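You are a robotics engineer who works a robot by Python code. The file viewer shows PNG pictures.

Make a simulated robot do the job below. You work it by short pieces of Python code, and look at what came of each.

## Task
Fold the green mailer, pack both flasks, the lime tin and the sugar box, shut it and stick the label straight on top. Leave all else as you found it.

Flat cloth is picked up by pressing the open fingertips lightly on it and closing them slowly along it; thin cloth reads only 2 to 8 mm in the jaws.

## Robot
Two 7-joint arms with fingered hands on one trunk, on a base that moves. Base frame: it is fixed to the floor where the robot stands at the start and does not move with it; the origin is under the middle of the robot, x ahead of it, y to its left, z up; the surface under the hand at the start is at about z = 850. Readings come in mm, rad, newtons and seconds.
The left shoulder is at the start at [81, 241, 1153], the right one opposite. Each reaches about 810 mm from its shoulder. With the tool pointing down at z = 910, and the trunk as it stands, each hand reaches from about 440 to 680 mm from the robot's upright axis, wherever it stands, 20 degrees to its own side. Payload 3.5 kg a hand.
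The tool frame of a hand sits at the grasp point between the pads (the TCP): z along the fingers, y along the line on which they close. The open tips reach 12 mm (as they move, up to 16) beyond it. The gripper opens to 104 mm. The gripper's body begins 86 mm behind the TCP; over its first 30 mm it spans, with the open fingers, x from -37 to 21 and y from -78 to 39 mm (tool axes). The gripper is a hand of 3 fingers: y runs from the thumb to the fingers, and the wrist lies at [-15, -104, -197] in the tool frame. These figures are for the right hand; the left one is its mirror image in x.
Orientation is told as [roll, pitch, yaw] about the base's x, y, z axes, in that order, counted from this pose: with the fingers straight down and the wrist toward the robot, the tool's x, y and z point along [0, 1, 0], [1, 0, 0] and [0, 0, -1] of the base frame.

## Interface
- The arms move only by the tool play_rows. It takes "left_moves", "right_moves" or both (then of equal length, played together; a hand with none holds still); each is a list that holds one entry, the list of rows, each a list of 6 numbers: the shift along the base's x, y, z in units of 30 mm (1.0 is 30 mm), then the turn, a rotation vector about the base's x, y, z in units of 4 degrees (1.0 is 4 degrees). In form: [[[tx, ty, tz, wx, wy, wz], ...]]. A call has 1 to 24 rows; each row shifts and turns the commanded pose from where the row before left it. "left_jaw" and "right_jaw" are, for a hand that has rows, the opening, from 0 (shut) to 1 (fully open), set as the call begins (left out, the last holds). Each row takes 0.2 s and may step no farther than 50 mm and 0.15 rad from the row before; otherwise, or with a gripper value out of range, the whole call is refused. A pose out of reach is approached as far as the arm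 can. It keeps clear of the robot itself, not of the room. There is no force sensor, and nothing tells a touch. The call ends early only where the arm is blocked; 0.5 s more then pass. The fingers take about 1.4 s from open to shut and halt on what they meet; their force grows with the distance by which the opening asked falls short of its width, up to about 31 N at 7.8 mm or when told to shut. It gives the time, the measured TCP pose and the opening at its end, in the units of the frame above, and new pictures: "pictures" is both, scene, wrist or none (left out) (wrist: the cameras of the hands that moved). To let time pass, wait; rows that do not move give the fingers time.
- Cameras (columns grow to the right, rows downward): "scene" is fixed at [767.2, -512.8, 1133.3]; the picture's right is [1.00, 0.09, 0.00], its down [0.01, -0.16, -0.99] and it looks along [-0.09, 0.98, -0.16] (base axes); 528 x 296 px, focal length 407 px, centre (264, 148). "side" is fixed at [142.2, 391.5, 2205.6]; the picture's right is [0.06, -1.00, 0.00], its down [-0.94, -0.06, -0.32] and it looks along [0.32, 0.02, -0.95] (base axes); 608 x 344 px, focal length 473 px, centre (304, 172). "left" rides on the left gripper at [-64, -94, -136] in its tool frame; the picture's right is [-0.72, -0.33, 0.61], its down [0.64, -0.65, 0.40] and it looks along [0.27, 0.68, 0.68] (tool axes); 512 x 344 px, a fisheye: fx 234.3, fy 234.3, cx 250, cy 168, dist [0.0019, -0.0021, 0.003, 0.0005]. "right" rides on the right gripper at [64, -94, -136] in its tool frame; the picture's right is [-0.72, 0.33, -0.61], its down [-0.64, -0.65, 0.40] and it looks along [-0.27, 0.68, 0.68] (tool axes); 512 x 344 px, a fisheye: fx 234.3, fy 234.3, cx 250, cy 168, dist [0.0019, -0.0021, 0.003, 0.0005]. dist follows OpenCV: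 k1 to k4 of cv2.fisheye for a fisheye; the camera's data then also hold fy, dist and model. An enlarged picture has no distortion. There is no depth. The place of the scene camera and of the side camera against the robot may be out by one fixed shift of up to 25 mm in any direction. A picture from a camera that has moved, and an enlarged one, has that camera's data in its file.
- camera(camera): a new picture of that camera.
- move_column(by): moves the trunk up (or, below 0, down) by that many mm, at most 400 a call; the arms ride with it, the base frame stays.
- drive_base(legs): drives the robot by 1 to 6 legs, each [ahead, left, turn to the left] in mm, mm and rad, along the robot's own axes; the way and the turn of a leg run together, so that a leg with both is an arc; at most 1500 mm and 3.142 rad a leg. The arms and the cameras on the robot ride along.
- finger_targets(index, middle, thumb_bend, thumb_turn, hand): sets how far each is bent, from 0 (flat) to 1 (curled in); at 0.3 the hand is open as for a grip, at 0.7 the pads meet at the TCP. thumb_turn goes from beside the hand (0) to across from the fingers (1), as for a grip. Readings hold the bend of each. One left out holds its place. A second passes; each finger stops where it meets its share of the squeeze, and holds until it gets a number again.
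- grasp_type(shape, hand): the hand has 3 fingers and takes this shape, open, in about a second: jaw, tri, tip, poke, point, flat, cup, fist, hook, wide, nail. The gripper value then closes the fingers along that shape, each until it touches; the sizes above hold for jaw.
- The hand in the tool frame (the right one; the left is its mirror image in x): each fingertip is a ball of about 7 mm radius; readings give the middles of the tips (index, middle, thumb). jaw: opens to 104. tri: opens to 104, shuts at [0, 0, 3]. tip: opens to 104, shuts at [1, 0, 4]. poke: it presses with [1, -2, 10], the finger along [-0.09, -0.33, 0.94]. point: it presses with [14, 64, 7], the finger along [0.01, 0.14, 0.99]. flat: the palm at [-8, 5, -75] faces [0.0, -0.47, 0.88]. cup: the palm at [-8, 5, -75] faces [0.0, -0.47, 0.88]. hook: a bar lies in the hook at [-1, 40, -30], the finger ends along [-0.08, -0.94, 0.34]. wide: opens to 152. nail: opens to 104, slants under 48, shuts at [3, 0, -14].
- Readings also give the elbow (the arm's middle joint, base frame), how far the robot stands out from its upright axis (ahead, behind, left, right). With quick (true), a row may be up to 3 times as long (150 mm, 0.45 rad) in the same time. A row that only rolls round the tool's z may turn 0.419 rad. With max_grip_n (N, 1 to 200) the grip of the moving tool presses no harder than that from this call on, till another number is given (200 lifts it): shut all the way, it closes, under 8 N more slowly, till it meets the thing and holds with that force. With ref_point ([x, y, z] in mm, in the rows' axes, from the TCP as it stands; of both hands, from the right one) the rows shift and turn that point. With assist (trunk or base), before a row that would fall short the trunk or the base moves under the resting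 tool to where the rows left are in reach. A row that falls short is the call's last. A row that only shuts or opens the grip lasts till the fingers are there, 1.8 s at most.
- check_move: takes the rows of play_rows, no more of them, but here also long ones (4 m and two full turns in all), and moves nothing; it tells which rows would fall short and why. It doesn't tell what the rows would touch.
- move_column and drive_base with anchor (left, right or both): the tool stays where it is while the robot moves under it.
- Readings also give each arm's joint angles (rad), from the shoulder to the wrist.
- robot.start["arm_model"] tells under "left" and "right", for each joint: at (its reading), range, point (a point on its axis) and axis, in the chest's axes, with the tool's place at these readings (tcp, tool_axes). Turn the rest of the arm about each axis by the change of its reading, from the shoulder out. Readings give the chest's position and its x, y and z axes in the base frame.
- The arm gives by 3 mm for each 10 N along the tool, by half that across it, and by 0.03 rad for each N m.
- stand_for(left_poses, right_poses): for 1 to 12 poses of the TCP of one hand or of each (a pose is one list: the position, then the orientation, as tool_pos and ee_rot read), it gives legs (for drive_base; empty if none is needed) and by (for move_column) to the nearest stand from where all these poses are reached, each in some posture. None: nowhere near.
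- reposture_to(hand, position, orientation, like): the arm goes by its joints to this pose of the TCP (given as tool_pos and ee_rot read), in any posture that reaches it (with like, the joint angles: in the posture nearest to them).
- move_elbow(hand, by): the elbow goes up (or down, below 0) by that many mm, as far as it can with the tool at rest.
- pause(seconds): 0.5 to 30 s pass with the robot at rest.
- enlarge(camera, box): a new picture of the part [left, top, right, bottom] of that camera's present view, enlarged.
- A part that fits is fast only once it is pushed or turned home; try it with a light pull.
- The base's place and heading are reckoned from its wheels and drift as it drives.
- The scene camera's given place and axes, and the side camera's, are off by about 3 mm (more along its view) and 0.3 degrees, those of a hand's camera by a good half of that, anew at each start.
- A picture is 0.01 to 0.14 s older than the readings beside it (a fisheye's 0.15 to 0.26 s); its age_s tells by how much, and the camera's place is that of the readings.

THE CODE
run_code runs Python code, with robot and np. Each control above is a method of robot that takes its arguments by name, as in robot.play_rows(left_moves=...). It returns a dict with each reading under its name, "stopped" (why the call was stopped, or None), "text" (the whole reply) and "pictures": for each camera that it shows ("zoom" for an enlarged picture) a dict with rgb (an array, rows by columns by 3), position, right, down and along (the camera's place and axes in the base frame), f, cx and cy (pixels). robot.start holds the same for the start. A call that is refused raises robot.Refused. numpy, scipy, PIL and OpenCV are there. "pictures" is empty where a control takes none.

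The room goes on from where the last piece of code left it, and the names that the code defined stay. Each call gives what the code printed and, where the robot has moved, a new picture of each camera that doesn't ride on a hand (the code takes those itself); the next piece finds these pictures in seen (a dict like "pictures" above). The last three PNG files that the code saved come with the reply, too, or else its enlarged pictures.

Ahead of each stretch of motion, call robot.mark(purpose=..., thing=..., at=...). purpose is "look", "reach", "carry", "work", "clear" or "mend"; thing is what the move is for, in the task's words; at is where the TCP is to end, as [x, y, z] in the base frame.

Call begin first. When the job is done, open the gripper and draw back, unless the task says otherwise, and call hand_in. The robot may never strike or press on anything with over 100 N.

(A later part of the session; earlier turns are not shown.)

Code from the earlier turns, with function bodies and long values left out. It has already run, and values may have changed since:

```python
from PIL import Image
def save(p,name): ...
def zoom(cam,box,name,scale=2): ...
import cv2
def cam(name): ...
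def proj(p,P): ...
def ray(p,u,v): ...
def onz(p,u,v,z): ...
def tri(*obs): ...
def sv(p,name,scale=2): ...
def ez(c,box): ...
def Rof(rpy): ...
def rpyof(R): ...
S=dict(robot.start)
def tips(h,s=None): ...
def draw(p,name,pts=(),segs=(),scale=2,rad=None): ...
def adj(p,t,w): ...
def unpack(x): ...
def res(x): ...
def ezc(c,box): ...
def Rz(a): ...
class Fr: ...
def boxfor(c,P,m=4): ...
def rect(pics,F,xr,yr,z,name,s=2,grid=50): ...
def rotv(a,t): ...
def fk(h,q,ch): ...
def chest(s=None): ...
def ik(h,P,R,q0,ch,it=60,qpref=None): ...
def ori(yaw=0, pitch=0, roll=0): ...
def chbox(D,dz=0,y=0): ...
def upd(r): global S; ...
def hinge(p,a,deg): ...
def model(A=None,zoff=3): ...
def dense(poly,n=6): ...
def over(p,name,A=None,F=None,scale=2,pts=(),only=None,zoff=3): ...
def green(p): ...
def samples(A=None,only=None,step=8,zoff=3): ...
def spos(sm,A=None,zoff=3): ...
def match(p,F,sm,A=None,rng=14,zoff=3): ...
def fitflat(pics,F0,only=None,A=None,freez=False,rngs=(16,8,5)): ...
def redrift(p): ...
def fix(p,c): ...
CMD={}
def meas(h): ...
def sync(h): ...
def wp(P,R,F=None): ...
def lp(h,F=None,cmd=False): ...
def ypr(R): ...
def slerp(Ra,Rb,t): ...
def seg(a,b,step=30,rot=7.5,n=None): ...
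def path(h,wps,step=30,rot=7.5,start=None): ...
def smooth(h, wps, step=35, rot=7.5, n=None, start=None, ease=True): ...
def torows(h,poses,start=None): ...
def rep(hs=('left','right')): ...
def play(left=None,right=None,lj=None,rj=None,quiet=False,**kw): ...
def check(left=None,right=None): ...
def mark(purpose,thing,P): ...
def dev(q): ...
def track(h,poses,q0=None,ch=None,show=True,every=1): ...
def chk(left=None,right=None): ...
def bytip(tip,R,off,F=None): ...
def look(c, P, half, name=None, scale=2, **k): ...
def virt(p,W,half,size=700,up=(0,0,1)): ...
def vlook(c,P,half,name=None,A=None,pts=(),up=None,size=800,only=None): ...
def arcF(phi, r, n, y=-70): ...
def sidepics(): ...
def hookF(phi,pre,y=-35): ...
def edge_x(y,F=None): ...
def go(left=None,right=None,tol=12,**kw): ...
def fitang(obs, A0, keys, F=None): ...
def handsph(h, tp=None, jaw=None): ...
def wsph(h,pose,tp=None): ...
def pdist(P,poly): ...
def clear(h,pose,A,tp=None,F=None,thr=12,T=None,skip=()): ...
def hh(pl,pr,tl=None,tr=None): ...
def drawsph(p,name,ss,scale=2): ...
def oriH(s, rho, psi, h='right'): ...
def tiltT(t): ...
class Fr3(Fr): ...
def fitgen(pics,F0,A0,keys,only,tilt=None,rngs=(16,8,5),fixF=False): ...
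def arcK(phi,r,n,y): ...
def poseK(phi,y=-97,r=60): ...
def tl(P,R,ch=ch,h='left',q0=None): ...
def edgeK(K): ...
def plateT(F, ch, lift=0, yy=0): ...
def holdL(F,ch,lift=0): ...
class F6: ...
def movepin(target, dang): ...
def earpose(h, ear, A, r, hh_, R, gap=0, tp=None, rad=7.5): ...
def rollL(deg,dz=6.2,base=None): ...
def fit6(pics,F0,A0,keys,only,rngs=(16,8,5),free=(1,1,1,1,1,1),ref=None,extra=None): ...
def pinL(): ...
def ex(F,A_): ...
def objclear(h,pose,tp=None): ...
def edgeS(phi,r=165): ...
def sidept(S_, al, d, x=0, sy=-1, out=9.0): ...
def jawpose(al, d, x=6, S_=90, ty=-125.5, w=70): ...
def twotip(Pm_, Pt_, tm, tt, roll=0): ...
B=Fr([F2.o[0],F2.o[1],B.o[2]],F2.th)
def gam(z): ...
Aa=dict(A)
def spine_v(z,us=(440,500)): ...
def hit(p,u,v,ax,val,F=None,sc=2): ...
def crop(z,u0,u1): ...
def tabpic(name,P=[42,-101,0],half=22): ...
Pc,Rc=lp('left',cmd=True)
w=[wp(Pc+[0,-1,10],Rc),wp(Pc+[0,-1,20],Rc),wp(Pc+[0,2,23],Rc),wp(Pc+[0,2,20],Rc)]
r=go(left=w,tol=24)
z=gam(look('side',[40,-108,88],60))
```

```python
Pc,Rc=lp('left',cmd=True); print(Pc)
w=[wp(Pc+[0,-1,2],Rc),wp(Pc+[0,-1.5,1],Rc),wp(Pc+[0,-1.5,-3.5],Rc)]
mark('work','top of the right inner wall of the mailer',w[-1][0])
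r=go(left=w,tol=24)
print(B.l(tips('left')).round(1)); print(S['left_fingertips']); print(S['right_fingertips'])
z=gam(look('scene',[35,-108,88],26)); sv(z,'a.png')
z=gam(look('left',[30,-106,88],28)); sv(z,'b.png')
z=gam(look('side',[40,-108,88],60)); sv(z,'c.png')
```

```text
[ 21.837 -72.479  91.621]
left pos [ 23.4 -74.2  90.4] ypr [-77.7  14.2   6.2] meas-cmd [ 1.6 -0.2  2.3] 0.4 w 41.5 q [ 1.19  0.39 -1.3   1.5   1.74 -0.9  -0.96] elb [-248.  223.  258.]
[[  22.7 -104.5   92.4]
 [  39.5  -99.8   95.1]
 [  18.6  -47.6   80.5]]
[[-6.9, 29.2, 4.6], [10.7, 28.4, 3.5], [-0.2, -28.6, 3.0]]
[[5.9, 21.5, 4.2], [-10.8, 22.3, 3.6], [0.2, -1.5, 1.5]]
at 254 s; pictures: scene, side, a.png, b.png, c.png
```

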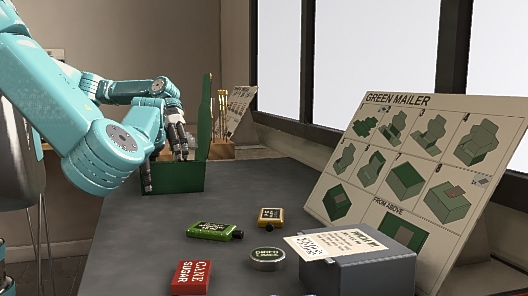

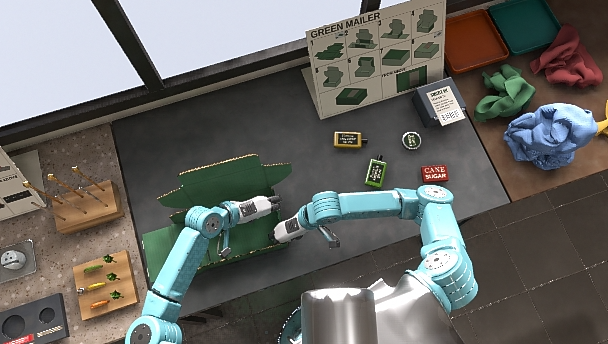

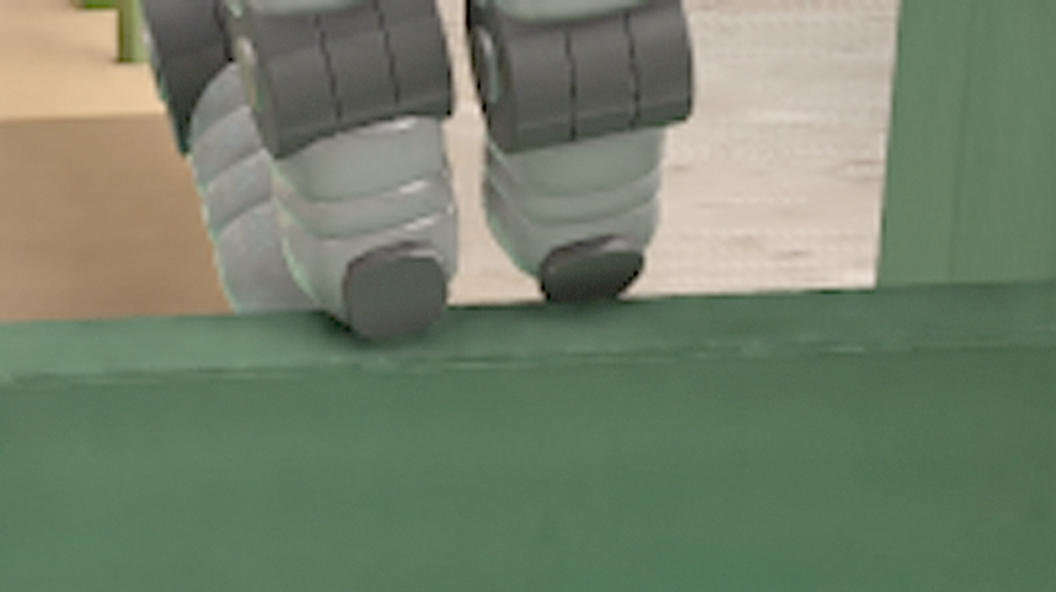

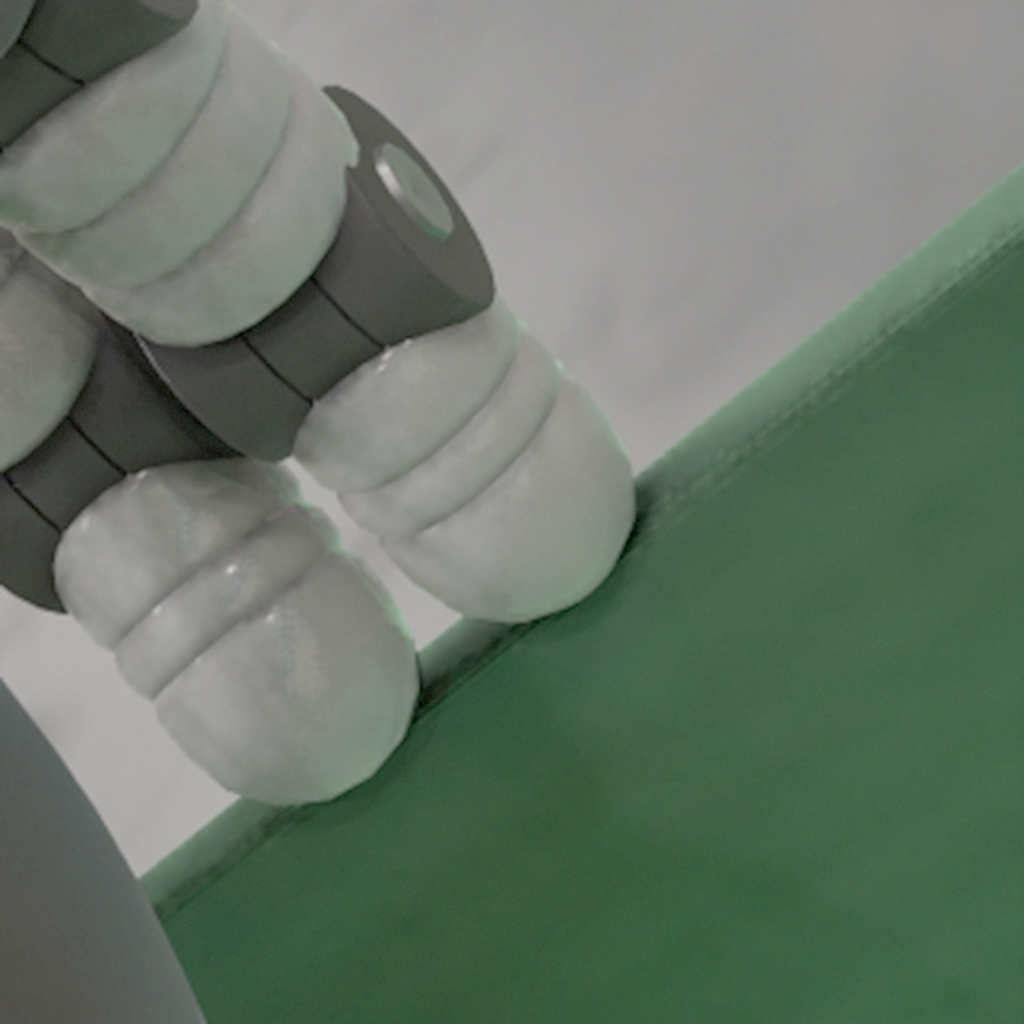

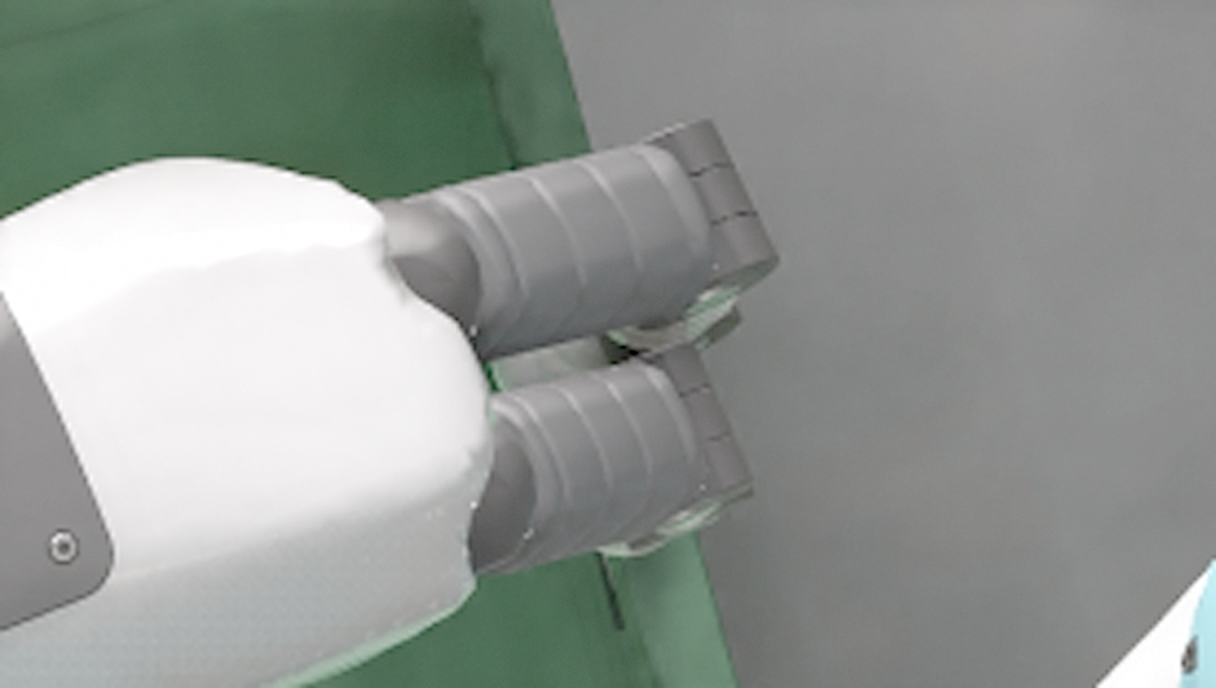

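```python
Pc,Rc=lp('left',cmd=True); print(Pc)
w=[wp(Pc+[0,0.5,4],Rc),wp(Pc+[0,2.5,4],Rc),wp(Pc+[0,2.5,-1.5],Rc)]
mark('work','top of the right inner wall of the mailer',w[-1][0])
r=go(left=w,tol=24)
print(B.l(tips('left')).round(1)); print(S['left_fingertips']); print(S['right_fingertips'])
z=gam(look('scene',[35,-108,88],26)); sv(z,'a.png')
z=gam(look('side',[40,-108,88],60)); sv(z,'c.png')
```

```text
[ 21.837 -73.979  88.121]
left pos [ 23.2 -72.1  91. ] ypr [-77.6  14.5   6.3] meas-cmd [ 1.4 -0.6  4.4] 0.7 w 41.4 q [ 1.19  0.4  -1.29  1.5   1.74 -0.91 -0.97] elb [-251.  223.  259.]
[[  22.5 -102.3   93.1]
 [  39.3  -97.6   95.9]
 [  18.4  -45.5   81. ]]
[[-6.9, 29.2, 4.6], [10.7, 28.4, 3.5], [-0.2, -28.6, 3.0]]
[[5.9, 21.5, 4.2], [-10.8, 22.3, 3.6], [0.2, -1.5, 1.5]]
at 255 s; pictures: scene, side, a.png, c.png
```

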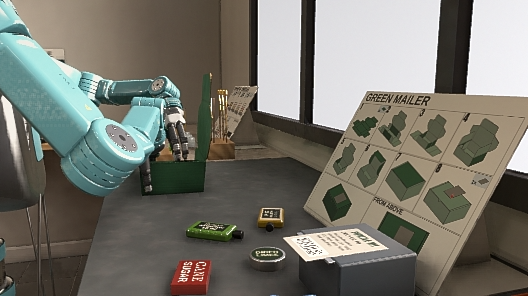

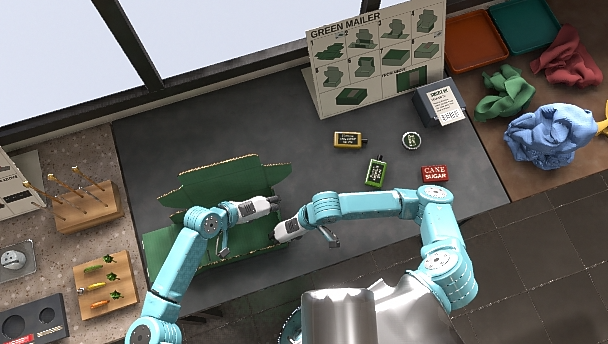

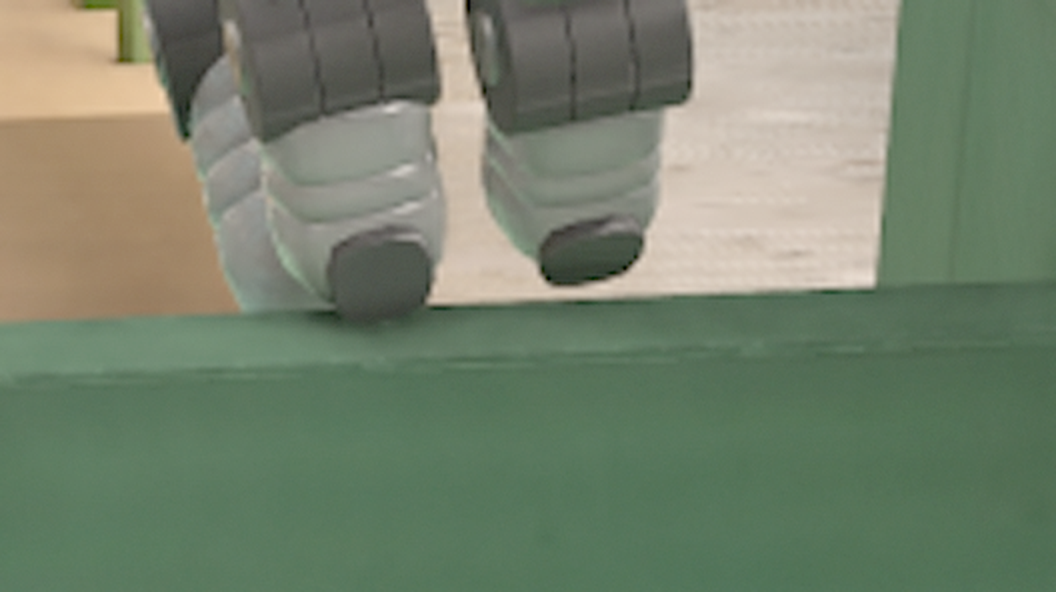

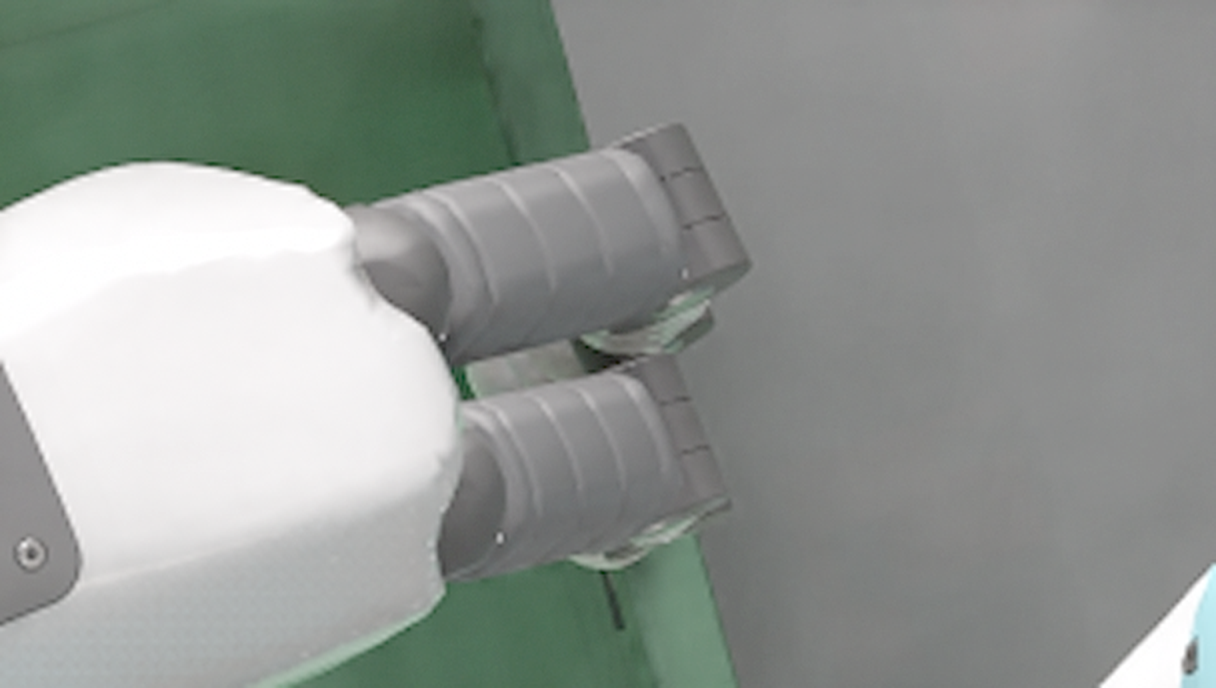

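```python
Pc,Rc=lp('left',cmd=True)
w=[wp(Pc+[0,0.5,-4],Rc),wp(Pc+[0,1,-7.5],Rc),wp(Pc+[0,1.5,-10.5],Rc)]
mark('work','top of the right inner wall of the mailer',w[-1][0])
r=go(left=w,tol=24)
print(B.l(tips('left')).round(1)); print(S['left_fingertips']); print(S['right_fingertips'])
z=gam(look('scene',[45,-108,85],26)); sv(z,'a.png')
z=gam(look('right',[-77,-112,80],22)); sv(z,'b.png')
zt=tabpic('c.png')
```

```text
left pos [ 23.4 -71.8  87.4] ypr [-77.7  15.8   6.2] meas-cmd [ 1.6 -1.8 11.3] 1.8 w 43.1 q [ 1.17  0.4  -1.28  1.48  1.76 -0.9  -1.01] elb [-248.  222.  254.]
[[  23.4 -103.7   91.4]
 [  39.4  -97.3   92.9]
 [  18.7  -45.5   76.8]]
[[-6.4, 31.3, 3.9], [10.7, 28.4, 3.5], [-0.2, -28.6, 3.0]]
[[5.9, 21.5, 4.2], [-10.8, 22.3, 3.6], [0.2, -1.5, 1.5]]
at 256 s; pictures: scene, side, a.png, b.png, c.png
```

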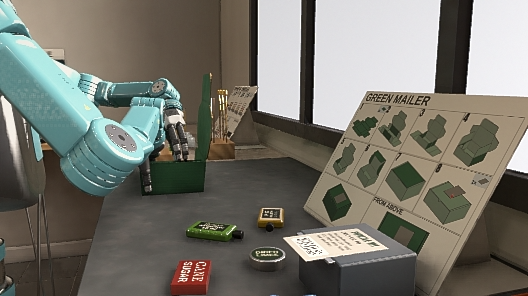

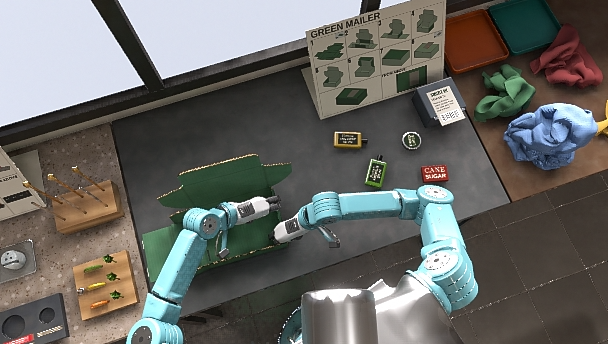

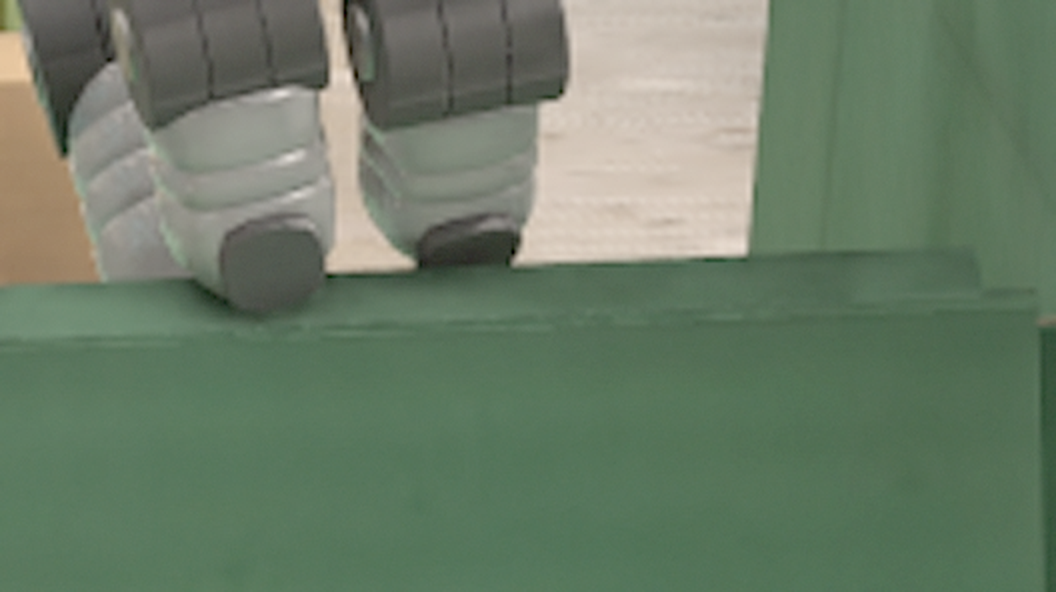

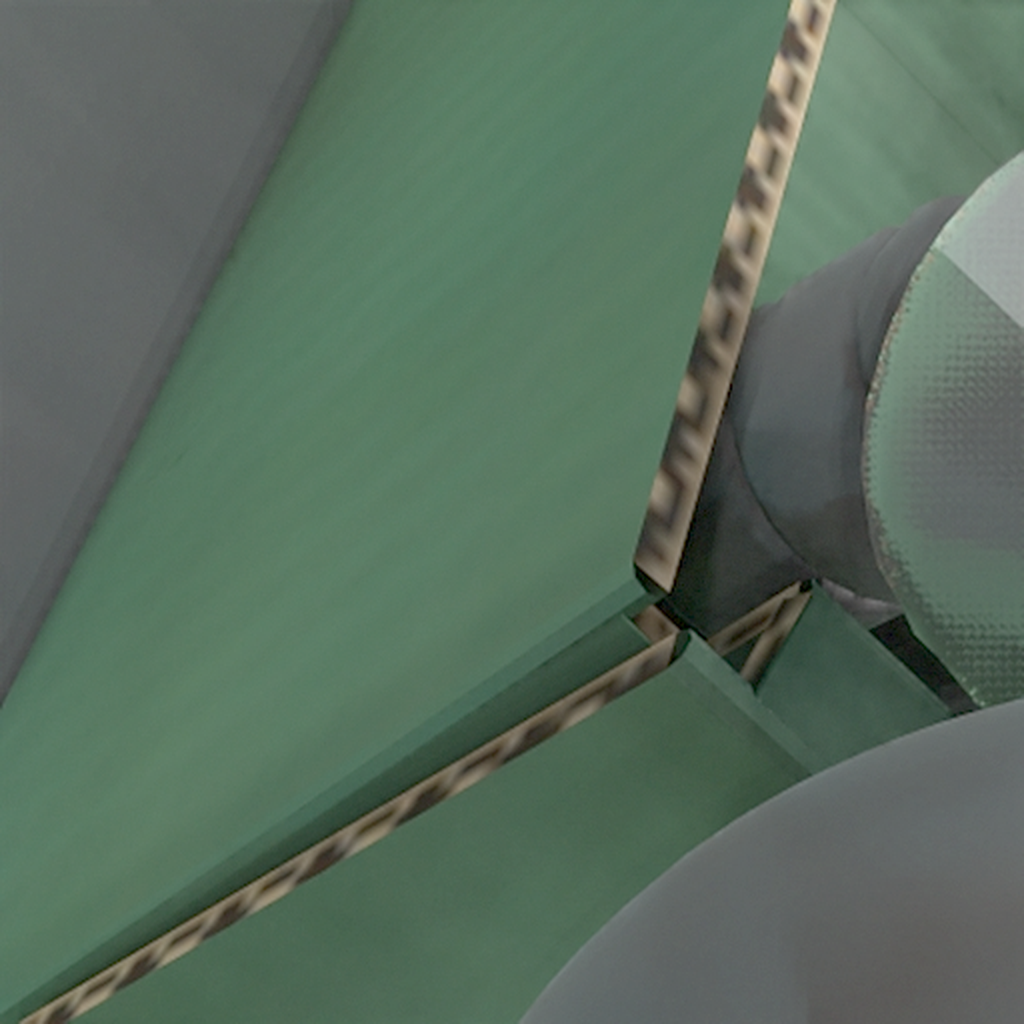

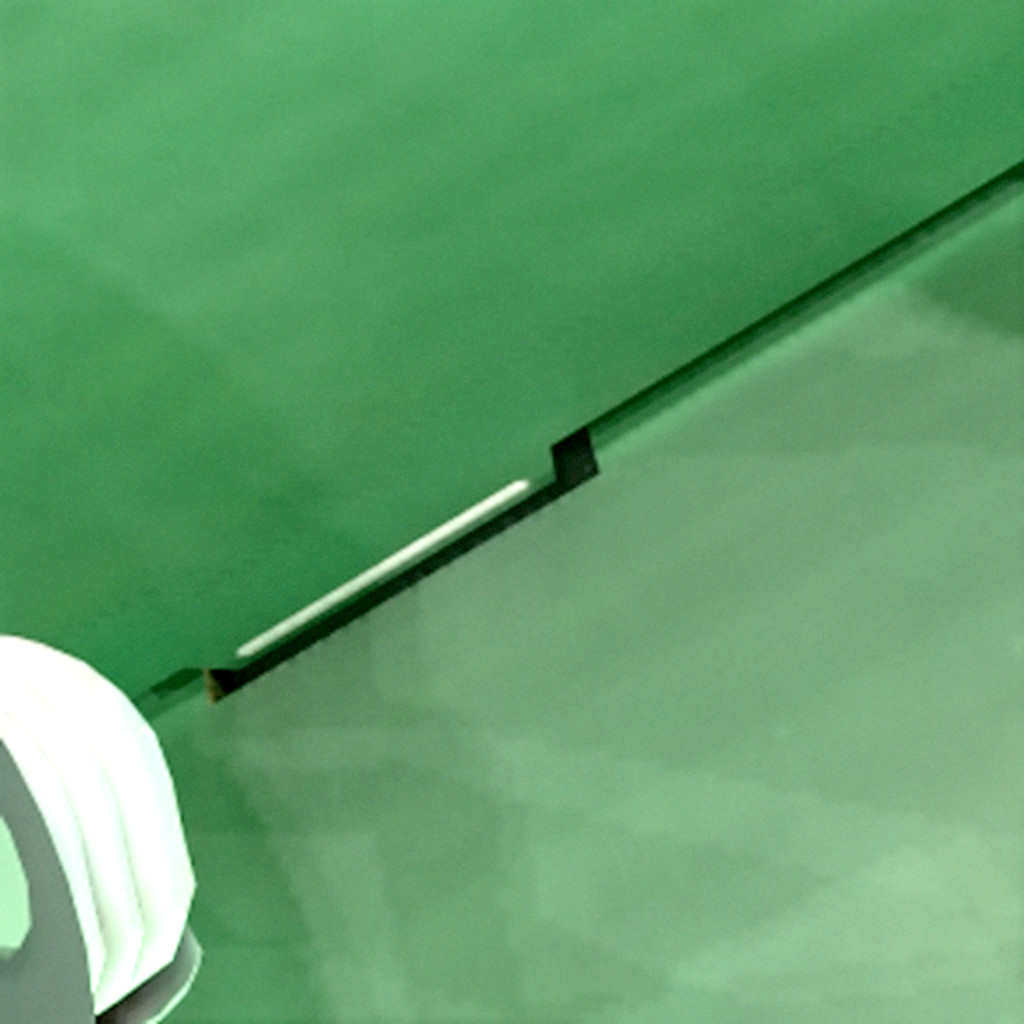

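```python
T=tips('left'); Pt=B.l(T[2])
zt=gam(look('left',Pt,30)); draw(zt,'a.png',pts=T,scale=2,rad=7)
Pw,Rw=meas('left')
def hitT(p,u,v,xv=0,sc=2,h='left'):
    Pw,Rw=meas(h);o,d=ray(p,u/sc,v/sc);o=Rw.T@(o-Pw);d=Rw.T@d;return (o+d*(xv-o[0])/d[0]).round(1)
# rectified view of the thumb's plane (tool x = 0): columns = tool y, rows = tool z
def toolview(h,xv,y0,y1,z0,z1,s=8,p=None):
    Pw,Rw=meas(h);yy,zz=np.meshgrid(np.arange(y0,y1,1/s),np.arange(z0,z1,1/s));Q=np.stack([np.full_like(yy,xv),yy,zz],-1).reshape(-1,3)@Rw.T+Pw
    uv=proj(p,Q).astype(np.float32).reshape(*yy.shape,2);return cv2.remap(p['rgb'],uv[...,0],uv[...,1],cv2.INTER_CUBIC)
im=np.hstack([toolview('left',xv,-60,0,-35,25,p=zt) for xv in (0,-8)])
Image.fromarray(im).save('b.png')
for yaw,pit,rol in((-78,-10,6),(-78,-10,0),(-85,-10,6),(-70,-10,6),(-78,-20,6),(-78,0,6)):
    pose=bytip([40,-104,93],ori(yaw,pit,rol),[-0.2,-28.6,3])
    print(yaw,pit,rol,chk(left=smooth('left',[pose]))[:120],hh(pose,meas('right')) if True else '',clear('left',pose,dict(Aa,K=84)))
```

```text
-78 -10 6 every row is in reach 21 {'Kr': (4, (0, -28, 3)), 'Sr': (5, (0, -28, 3)), 'Pr': (-1, (0, -28, 3)), 'Ir': (-1, (0, -28, 3))}
-78 -10 0 every row is in reach 28 {'Kr': (4, (0, -28, 3)), 'L': (4, (15, -62, -146)), 'T': (-8, (15, -104, -197)), 'Dr': (7, (15, -62, -146)), 'Sr': (5, (0, -28, 3)), 'Pr': (-1, (0, -28, 3)), 'Ir': (-1, (0, -28, 3))}
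-85 -10 6 every row is in reach 12 {'Kr': (4, (0, -28, 3)), 'T': (8, (15, -104, -197)), 'Sr': (5, (0, -28, 3)), 'Pr': (-1, (0, -28, 3)), 'Ir': (-1, (0, -28, 3))}
-70 -10 6 every row is in reach 28 {'Kr': (4, (0, -28, 3)), 'Dr': (4, (11, 40, -54)), 'Sr': (5, (0, -28, 3)), 'Pr': (-1, (0, -28, 3)), 'Ir': (-1, (0, -28, 3))}
-78 -20 6 every row is in reach 19 {'Kr': (4, (0, -28, 3)), 'T': (7, (15, -104, -197)), 'Sr': (5, (0, -28, 3)), 'Pr': (-1, (0, -28, 3)), 'Ir': (-1, (0, -28, 3))}
-78 0 6 every row is in reach 20 {'Kr': (4, (0, -28, 3)), 'Sr': (5, (0, -28, 3)), 'Pr': (-1, (0, -28, 3)), 'Ir': (-1, (0, -28, 3))}
at 256 s; pictures: scene, side, a.png, b.png
```

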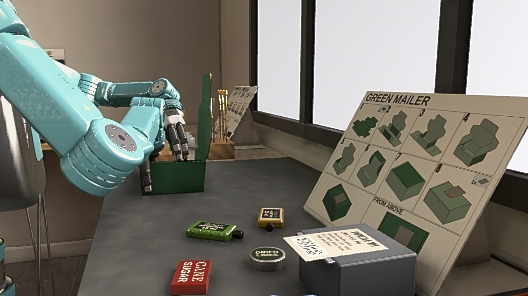

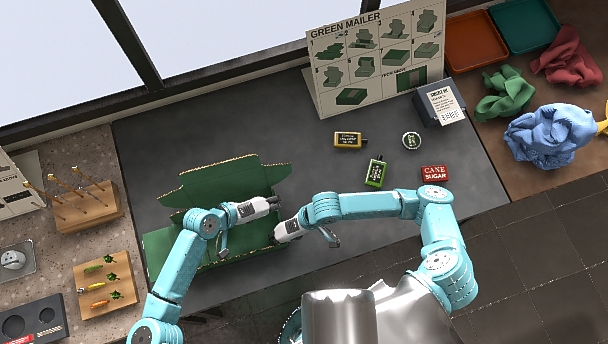

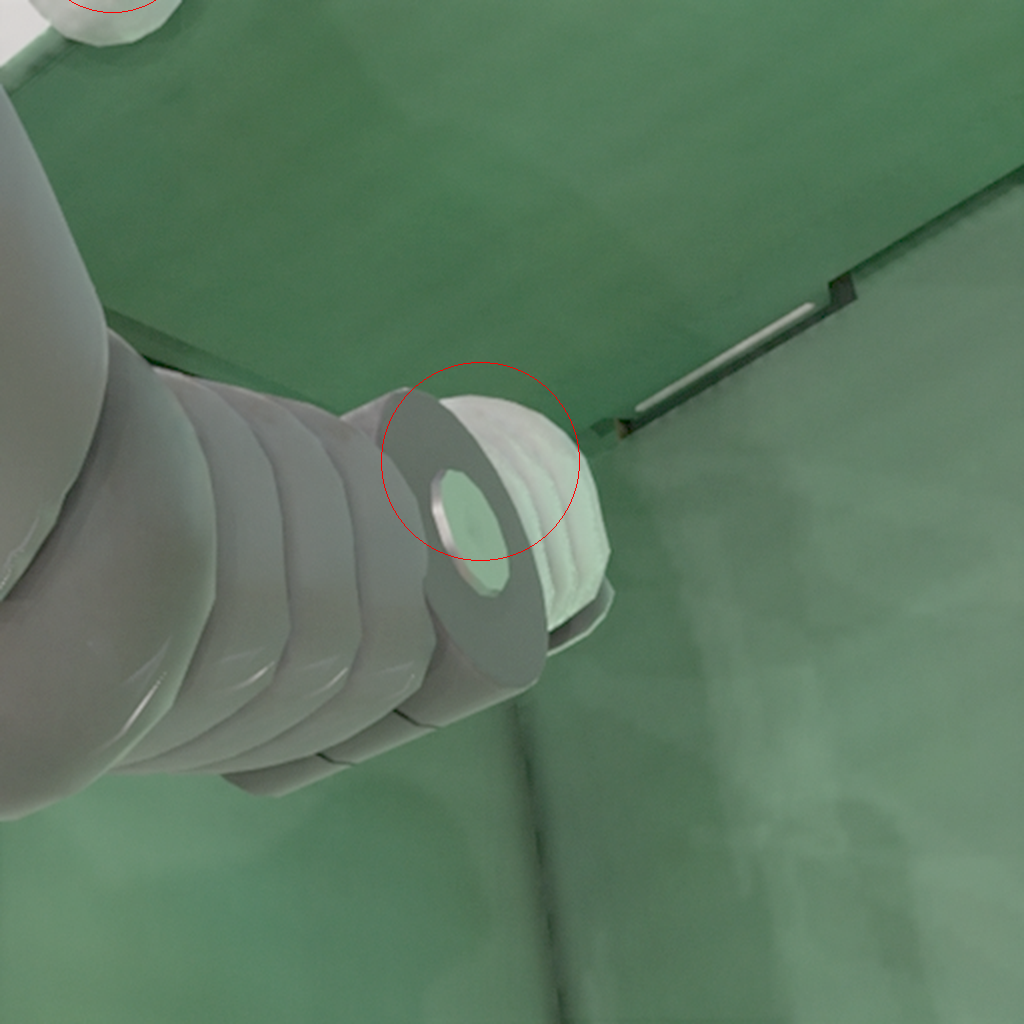

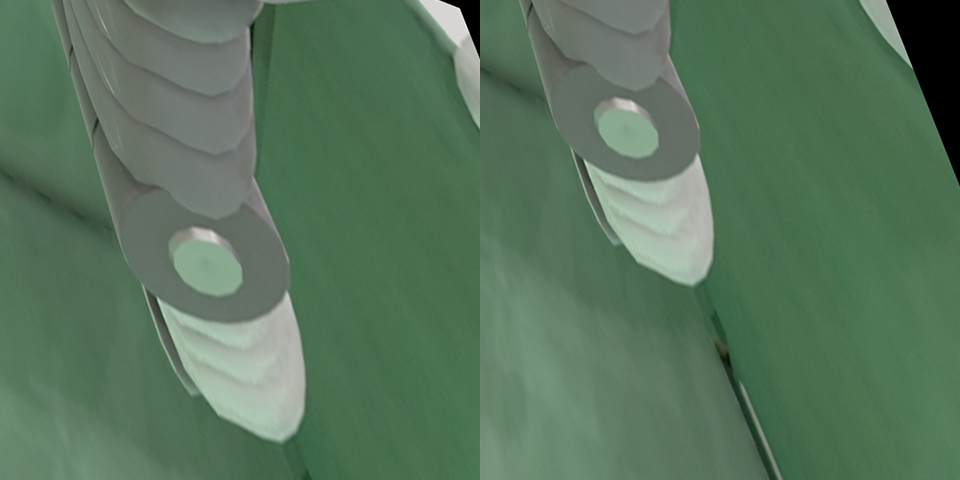

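```python
Pc,Rc=lp('left',cmd=True); print(Pc)
THW=np.array([-0.2,-28.6,3])
Rt=ori(-78,-10,6)
w=[wp(Pc+[0,-1,14],Rc),wp(Pc+[2,-5,27],ori(-78,11,6)),wp([27,-104,107],ori(-78,1,6)),bytip([33,-105.5,100],Rt,THW),bytip([33,-106,95.5],Rt,THW)]
tr=smooth('left',w,step=22,rot=6)
for p in tr: print(B.l(p[0]).round(0),hh(p,meas('right')),clear('left',p,dict(Aa,K=84),thr=8,skip=('Kr',)))
mark('work','top of the right inner wall of the mailer',w[-1][0])
r=go(left=tr,tol=24)
print(B.l(tips('left')).round(1)); print(S['left_fingertips']); print(S['right_fingertips'])
z=gam(look('scene',[35,-108,88],26)); sv(z,'a.png')
z=gam(look('left',[33,-106,90],28)); sv(z,'b.png')
z=gam(look('side',[40,-108,88],60)); sv(z,'c.png')
```

```text
[ 21.837 -69.979  76.121]
[ 22. -71.  89.] 30 {'Sr': (6, (-6, 31, 3)), 'Pr': (0, (-6, 31, 3)), 'Ir': (0, (-6, 31, 3))}
[ 24. -76. 104.] 32 {}
[ 25. -90. 106.] 27 {}
[  27. -105.  107.] 18 {}
[  34. -121.  105.] 13 {}
[  39. -133.   99.] 13 {'Pr': (7, (0, -28, 3)), 'Ir': (7, (0, -28, 3))}
[  39. -134.   94.] 13 {'Sr': (5, (0, -28, 3)), 'Pr': (1, (0, -28, 3)), 'Ir': (1, (0, -28, 3))}
left pos [  40.5 -131.9   94.8] ypr [-77.8  -9.7   6.3] meas-cmd [1.1 2.1 1.3] 0.4 w 40.8 q [ 1.45  0.04 -1.54  1.33  1.48 -1.07 -0.51] elb [-177.  136.  321.]
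[[  41.1 -159.6   85.6]
 [  58.  -155.6   88.3]
 [  34.  -103.9   96.6]]
[[-6.2, 28.3, 3.9], [11.3, 27.8, 3.2], [-0.2, -28.6, 3.0]]
[[5.9, 21.5, 4.2], [-10.8, 22.3, 3.6], [0.2, -1.5, 1.5]]
at 258 s; pictures: scene, side, a.png, b.png, c.png
```

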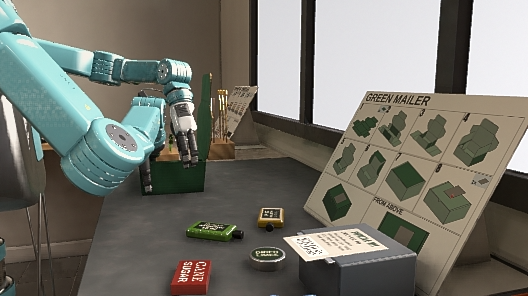

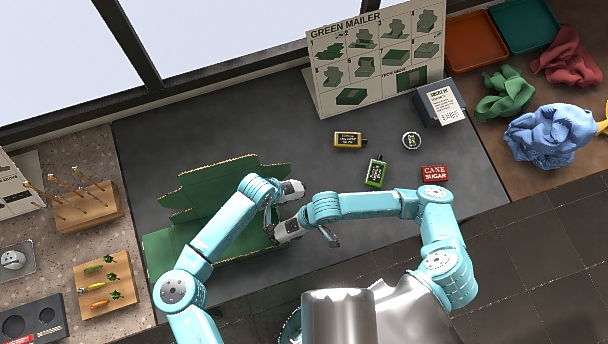

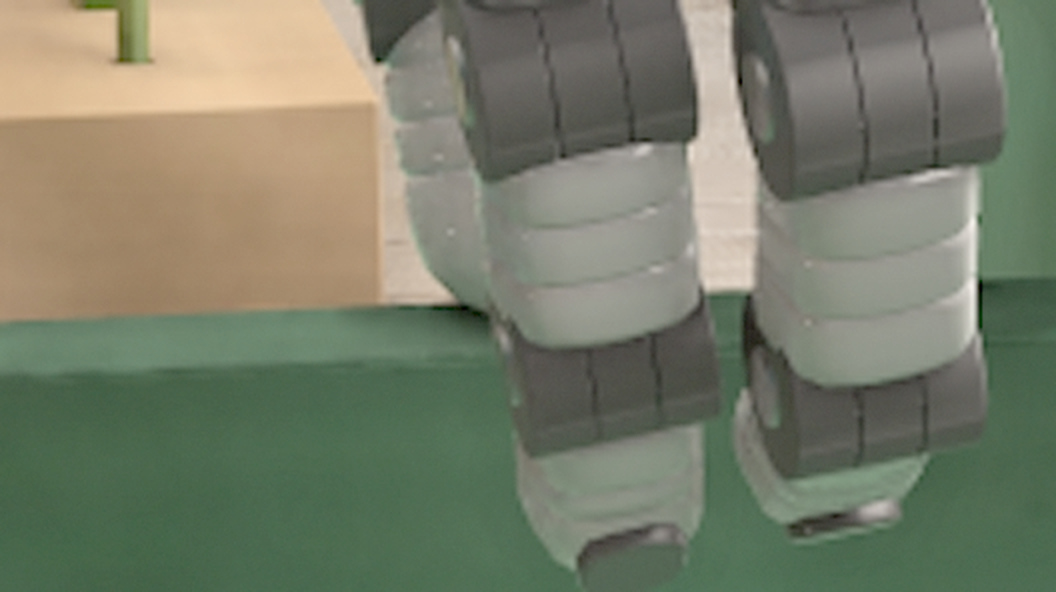

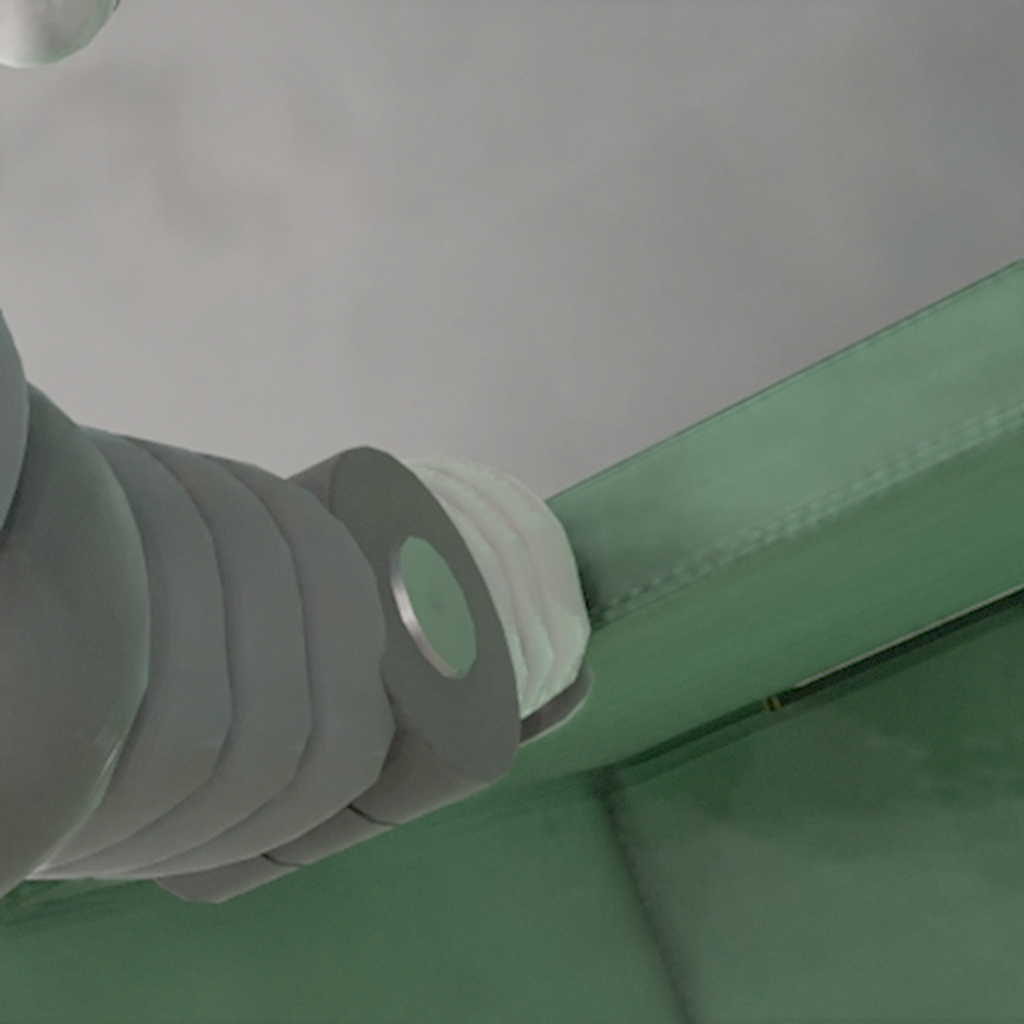

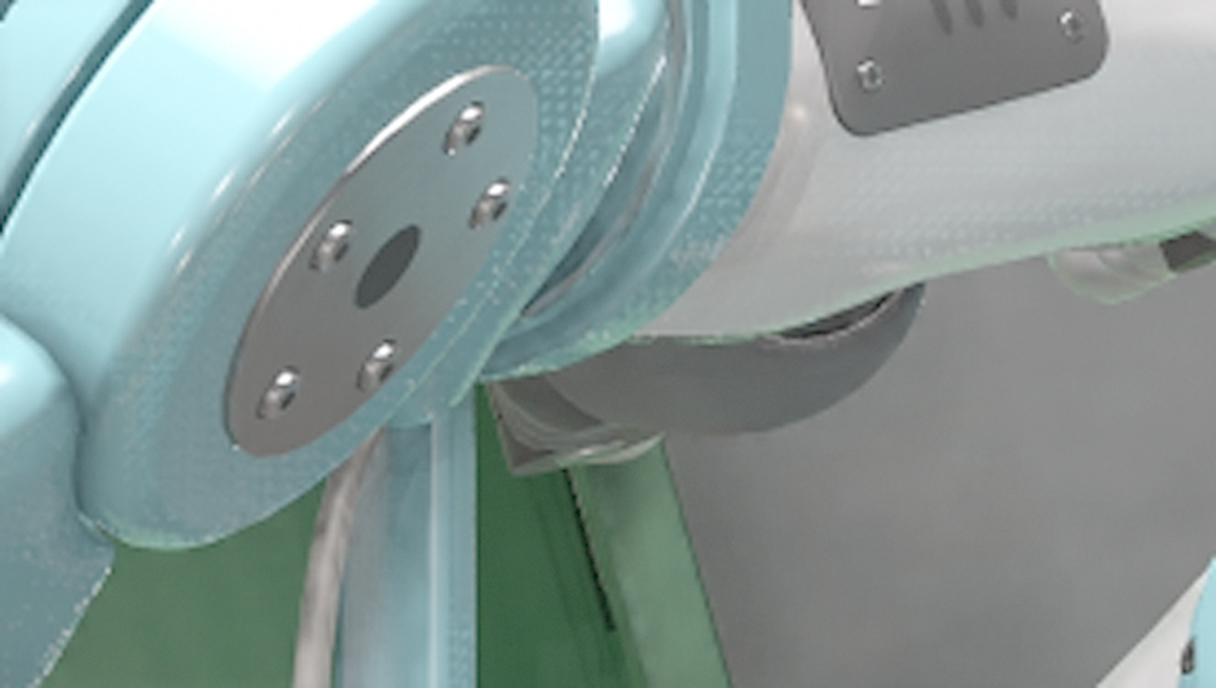

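```python
Pc,Rc=lp('left',cmd=True)
w=[wp(Pc+[0,-0.7,-4],Rc),wp(Pc+[0,-0.7,-8.5],Rc),wp(Pc+[0,-0.5,-12],Rc)]
mark('work','top of the right inner wall of the mailer',w[-1][0])
r=go(left=w,tol=24)
print(B.l(tips('left')).round(1)); print(S['left_fingertips']); print(S['right_fingertips'])
z=gam(look('scene',[60,-108,85],26)); sv(z,'a.png')
z=gam(look('right',[-77,-112,80],22)); sv(z,'b.png')
z=gam(look('left',[33,-106,60],30)); sv(z,'c.png')
```

```text
left pos [  40.1 -134.1   89.5] ypr [-77.9 -10.3   6.6] meas-cmd [0.8 0.4 8. ] 0.7 w 45.8 q [ 1.44  0.03 -1.54  1.31  1.46 -1.07 -0.51] elb [-174.  131.  320.]
[[  40.8 -161.7   79.9]
 [  57.6 -157.7   82.7]
 [  33.4 -102.7   93.1]]
[[-6.2, 28.3, 3.9], [11.3, 27.8, 3.2], [0.4, -32.2, 2.2]]
[[5.9, 21.5, 4.2], [-10.4, 22.2, 2.3], [0.2, -1.5, 1.5]]
at 259 s; pictures: scene, side, a.png, b.png, c.png
```

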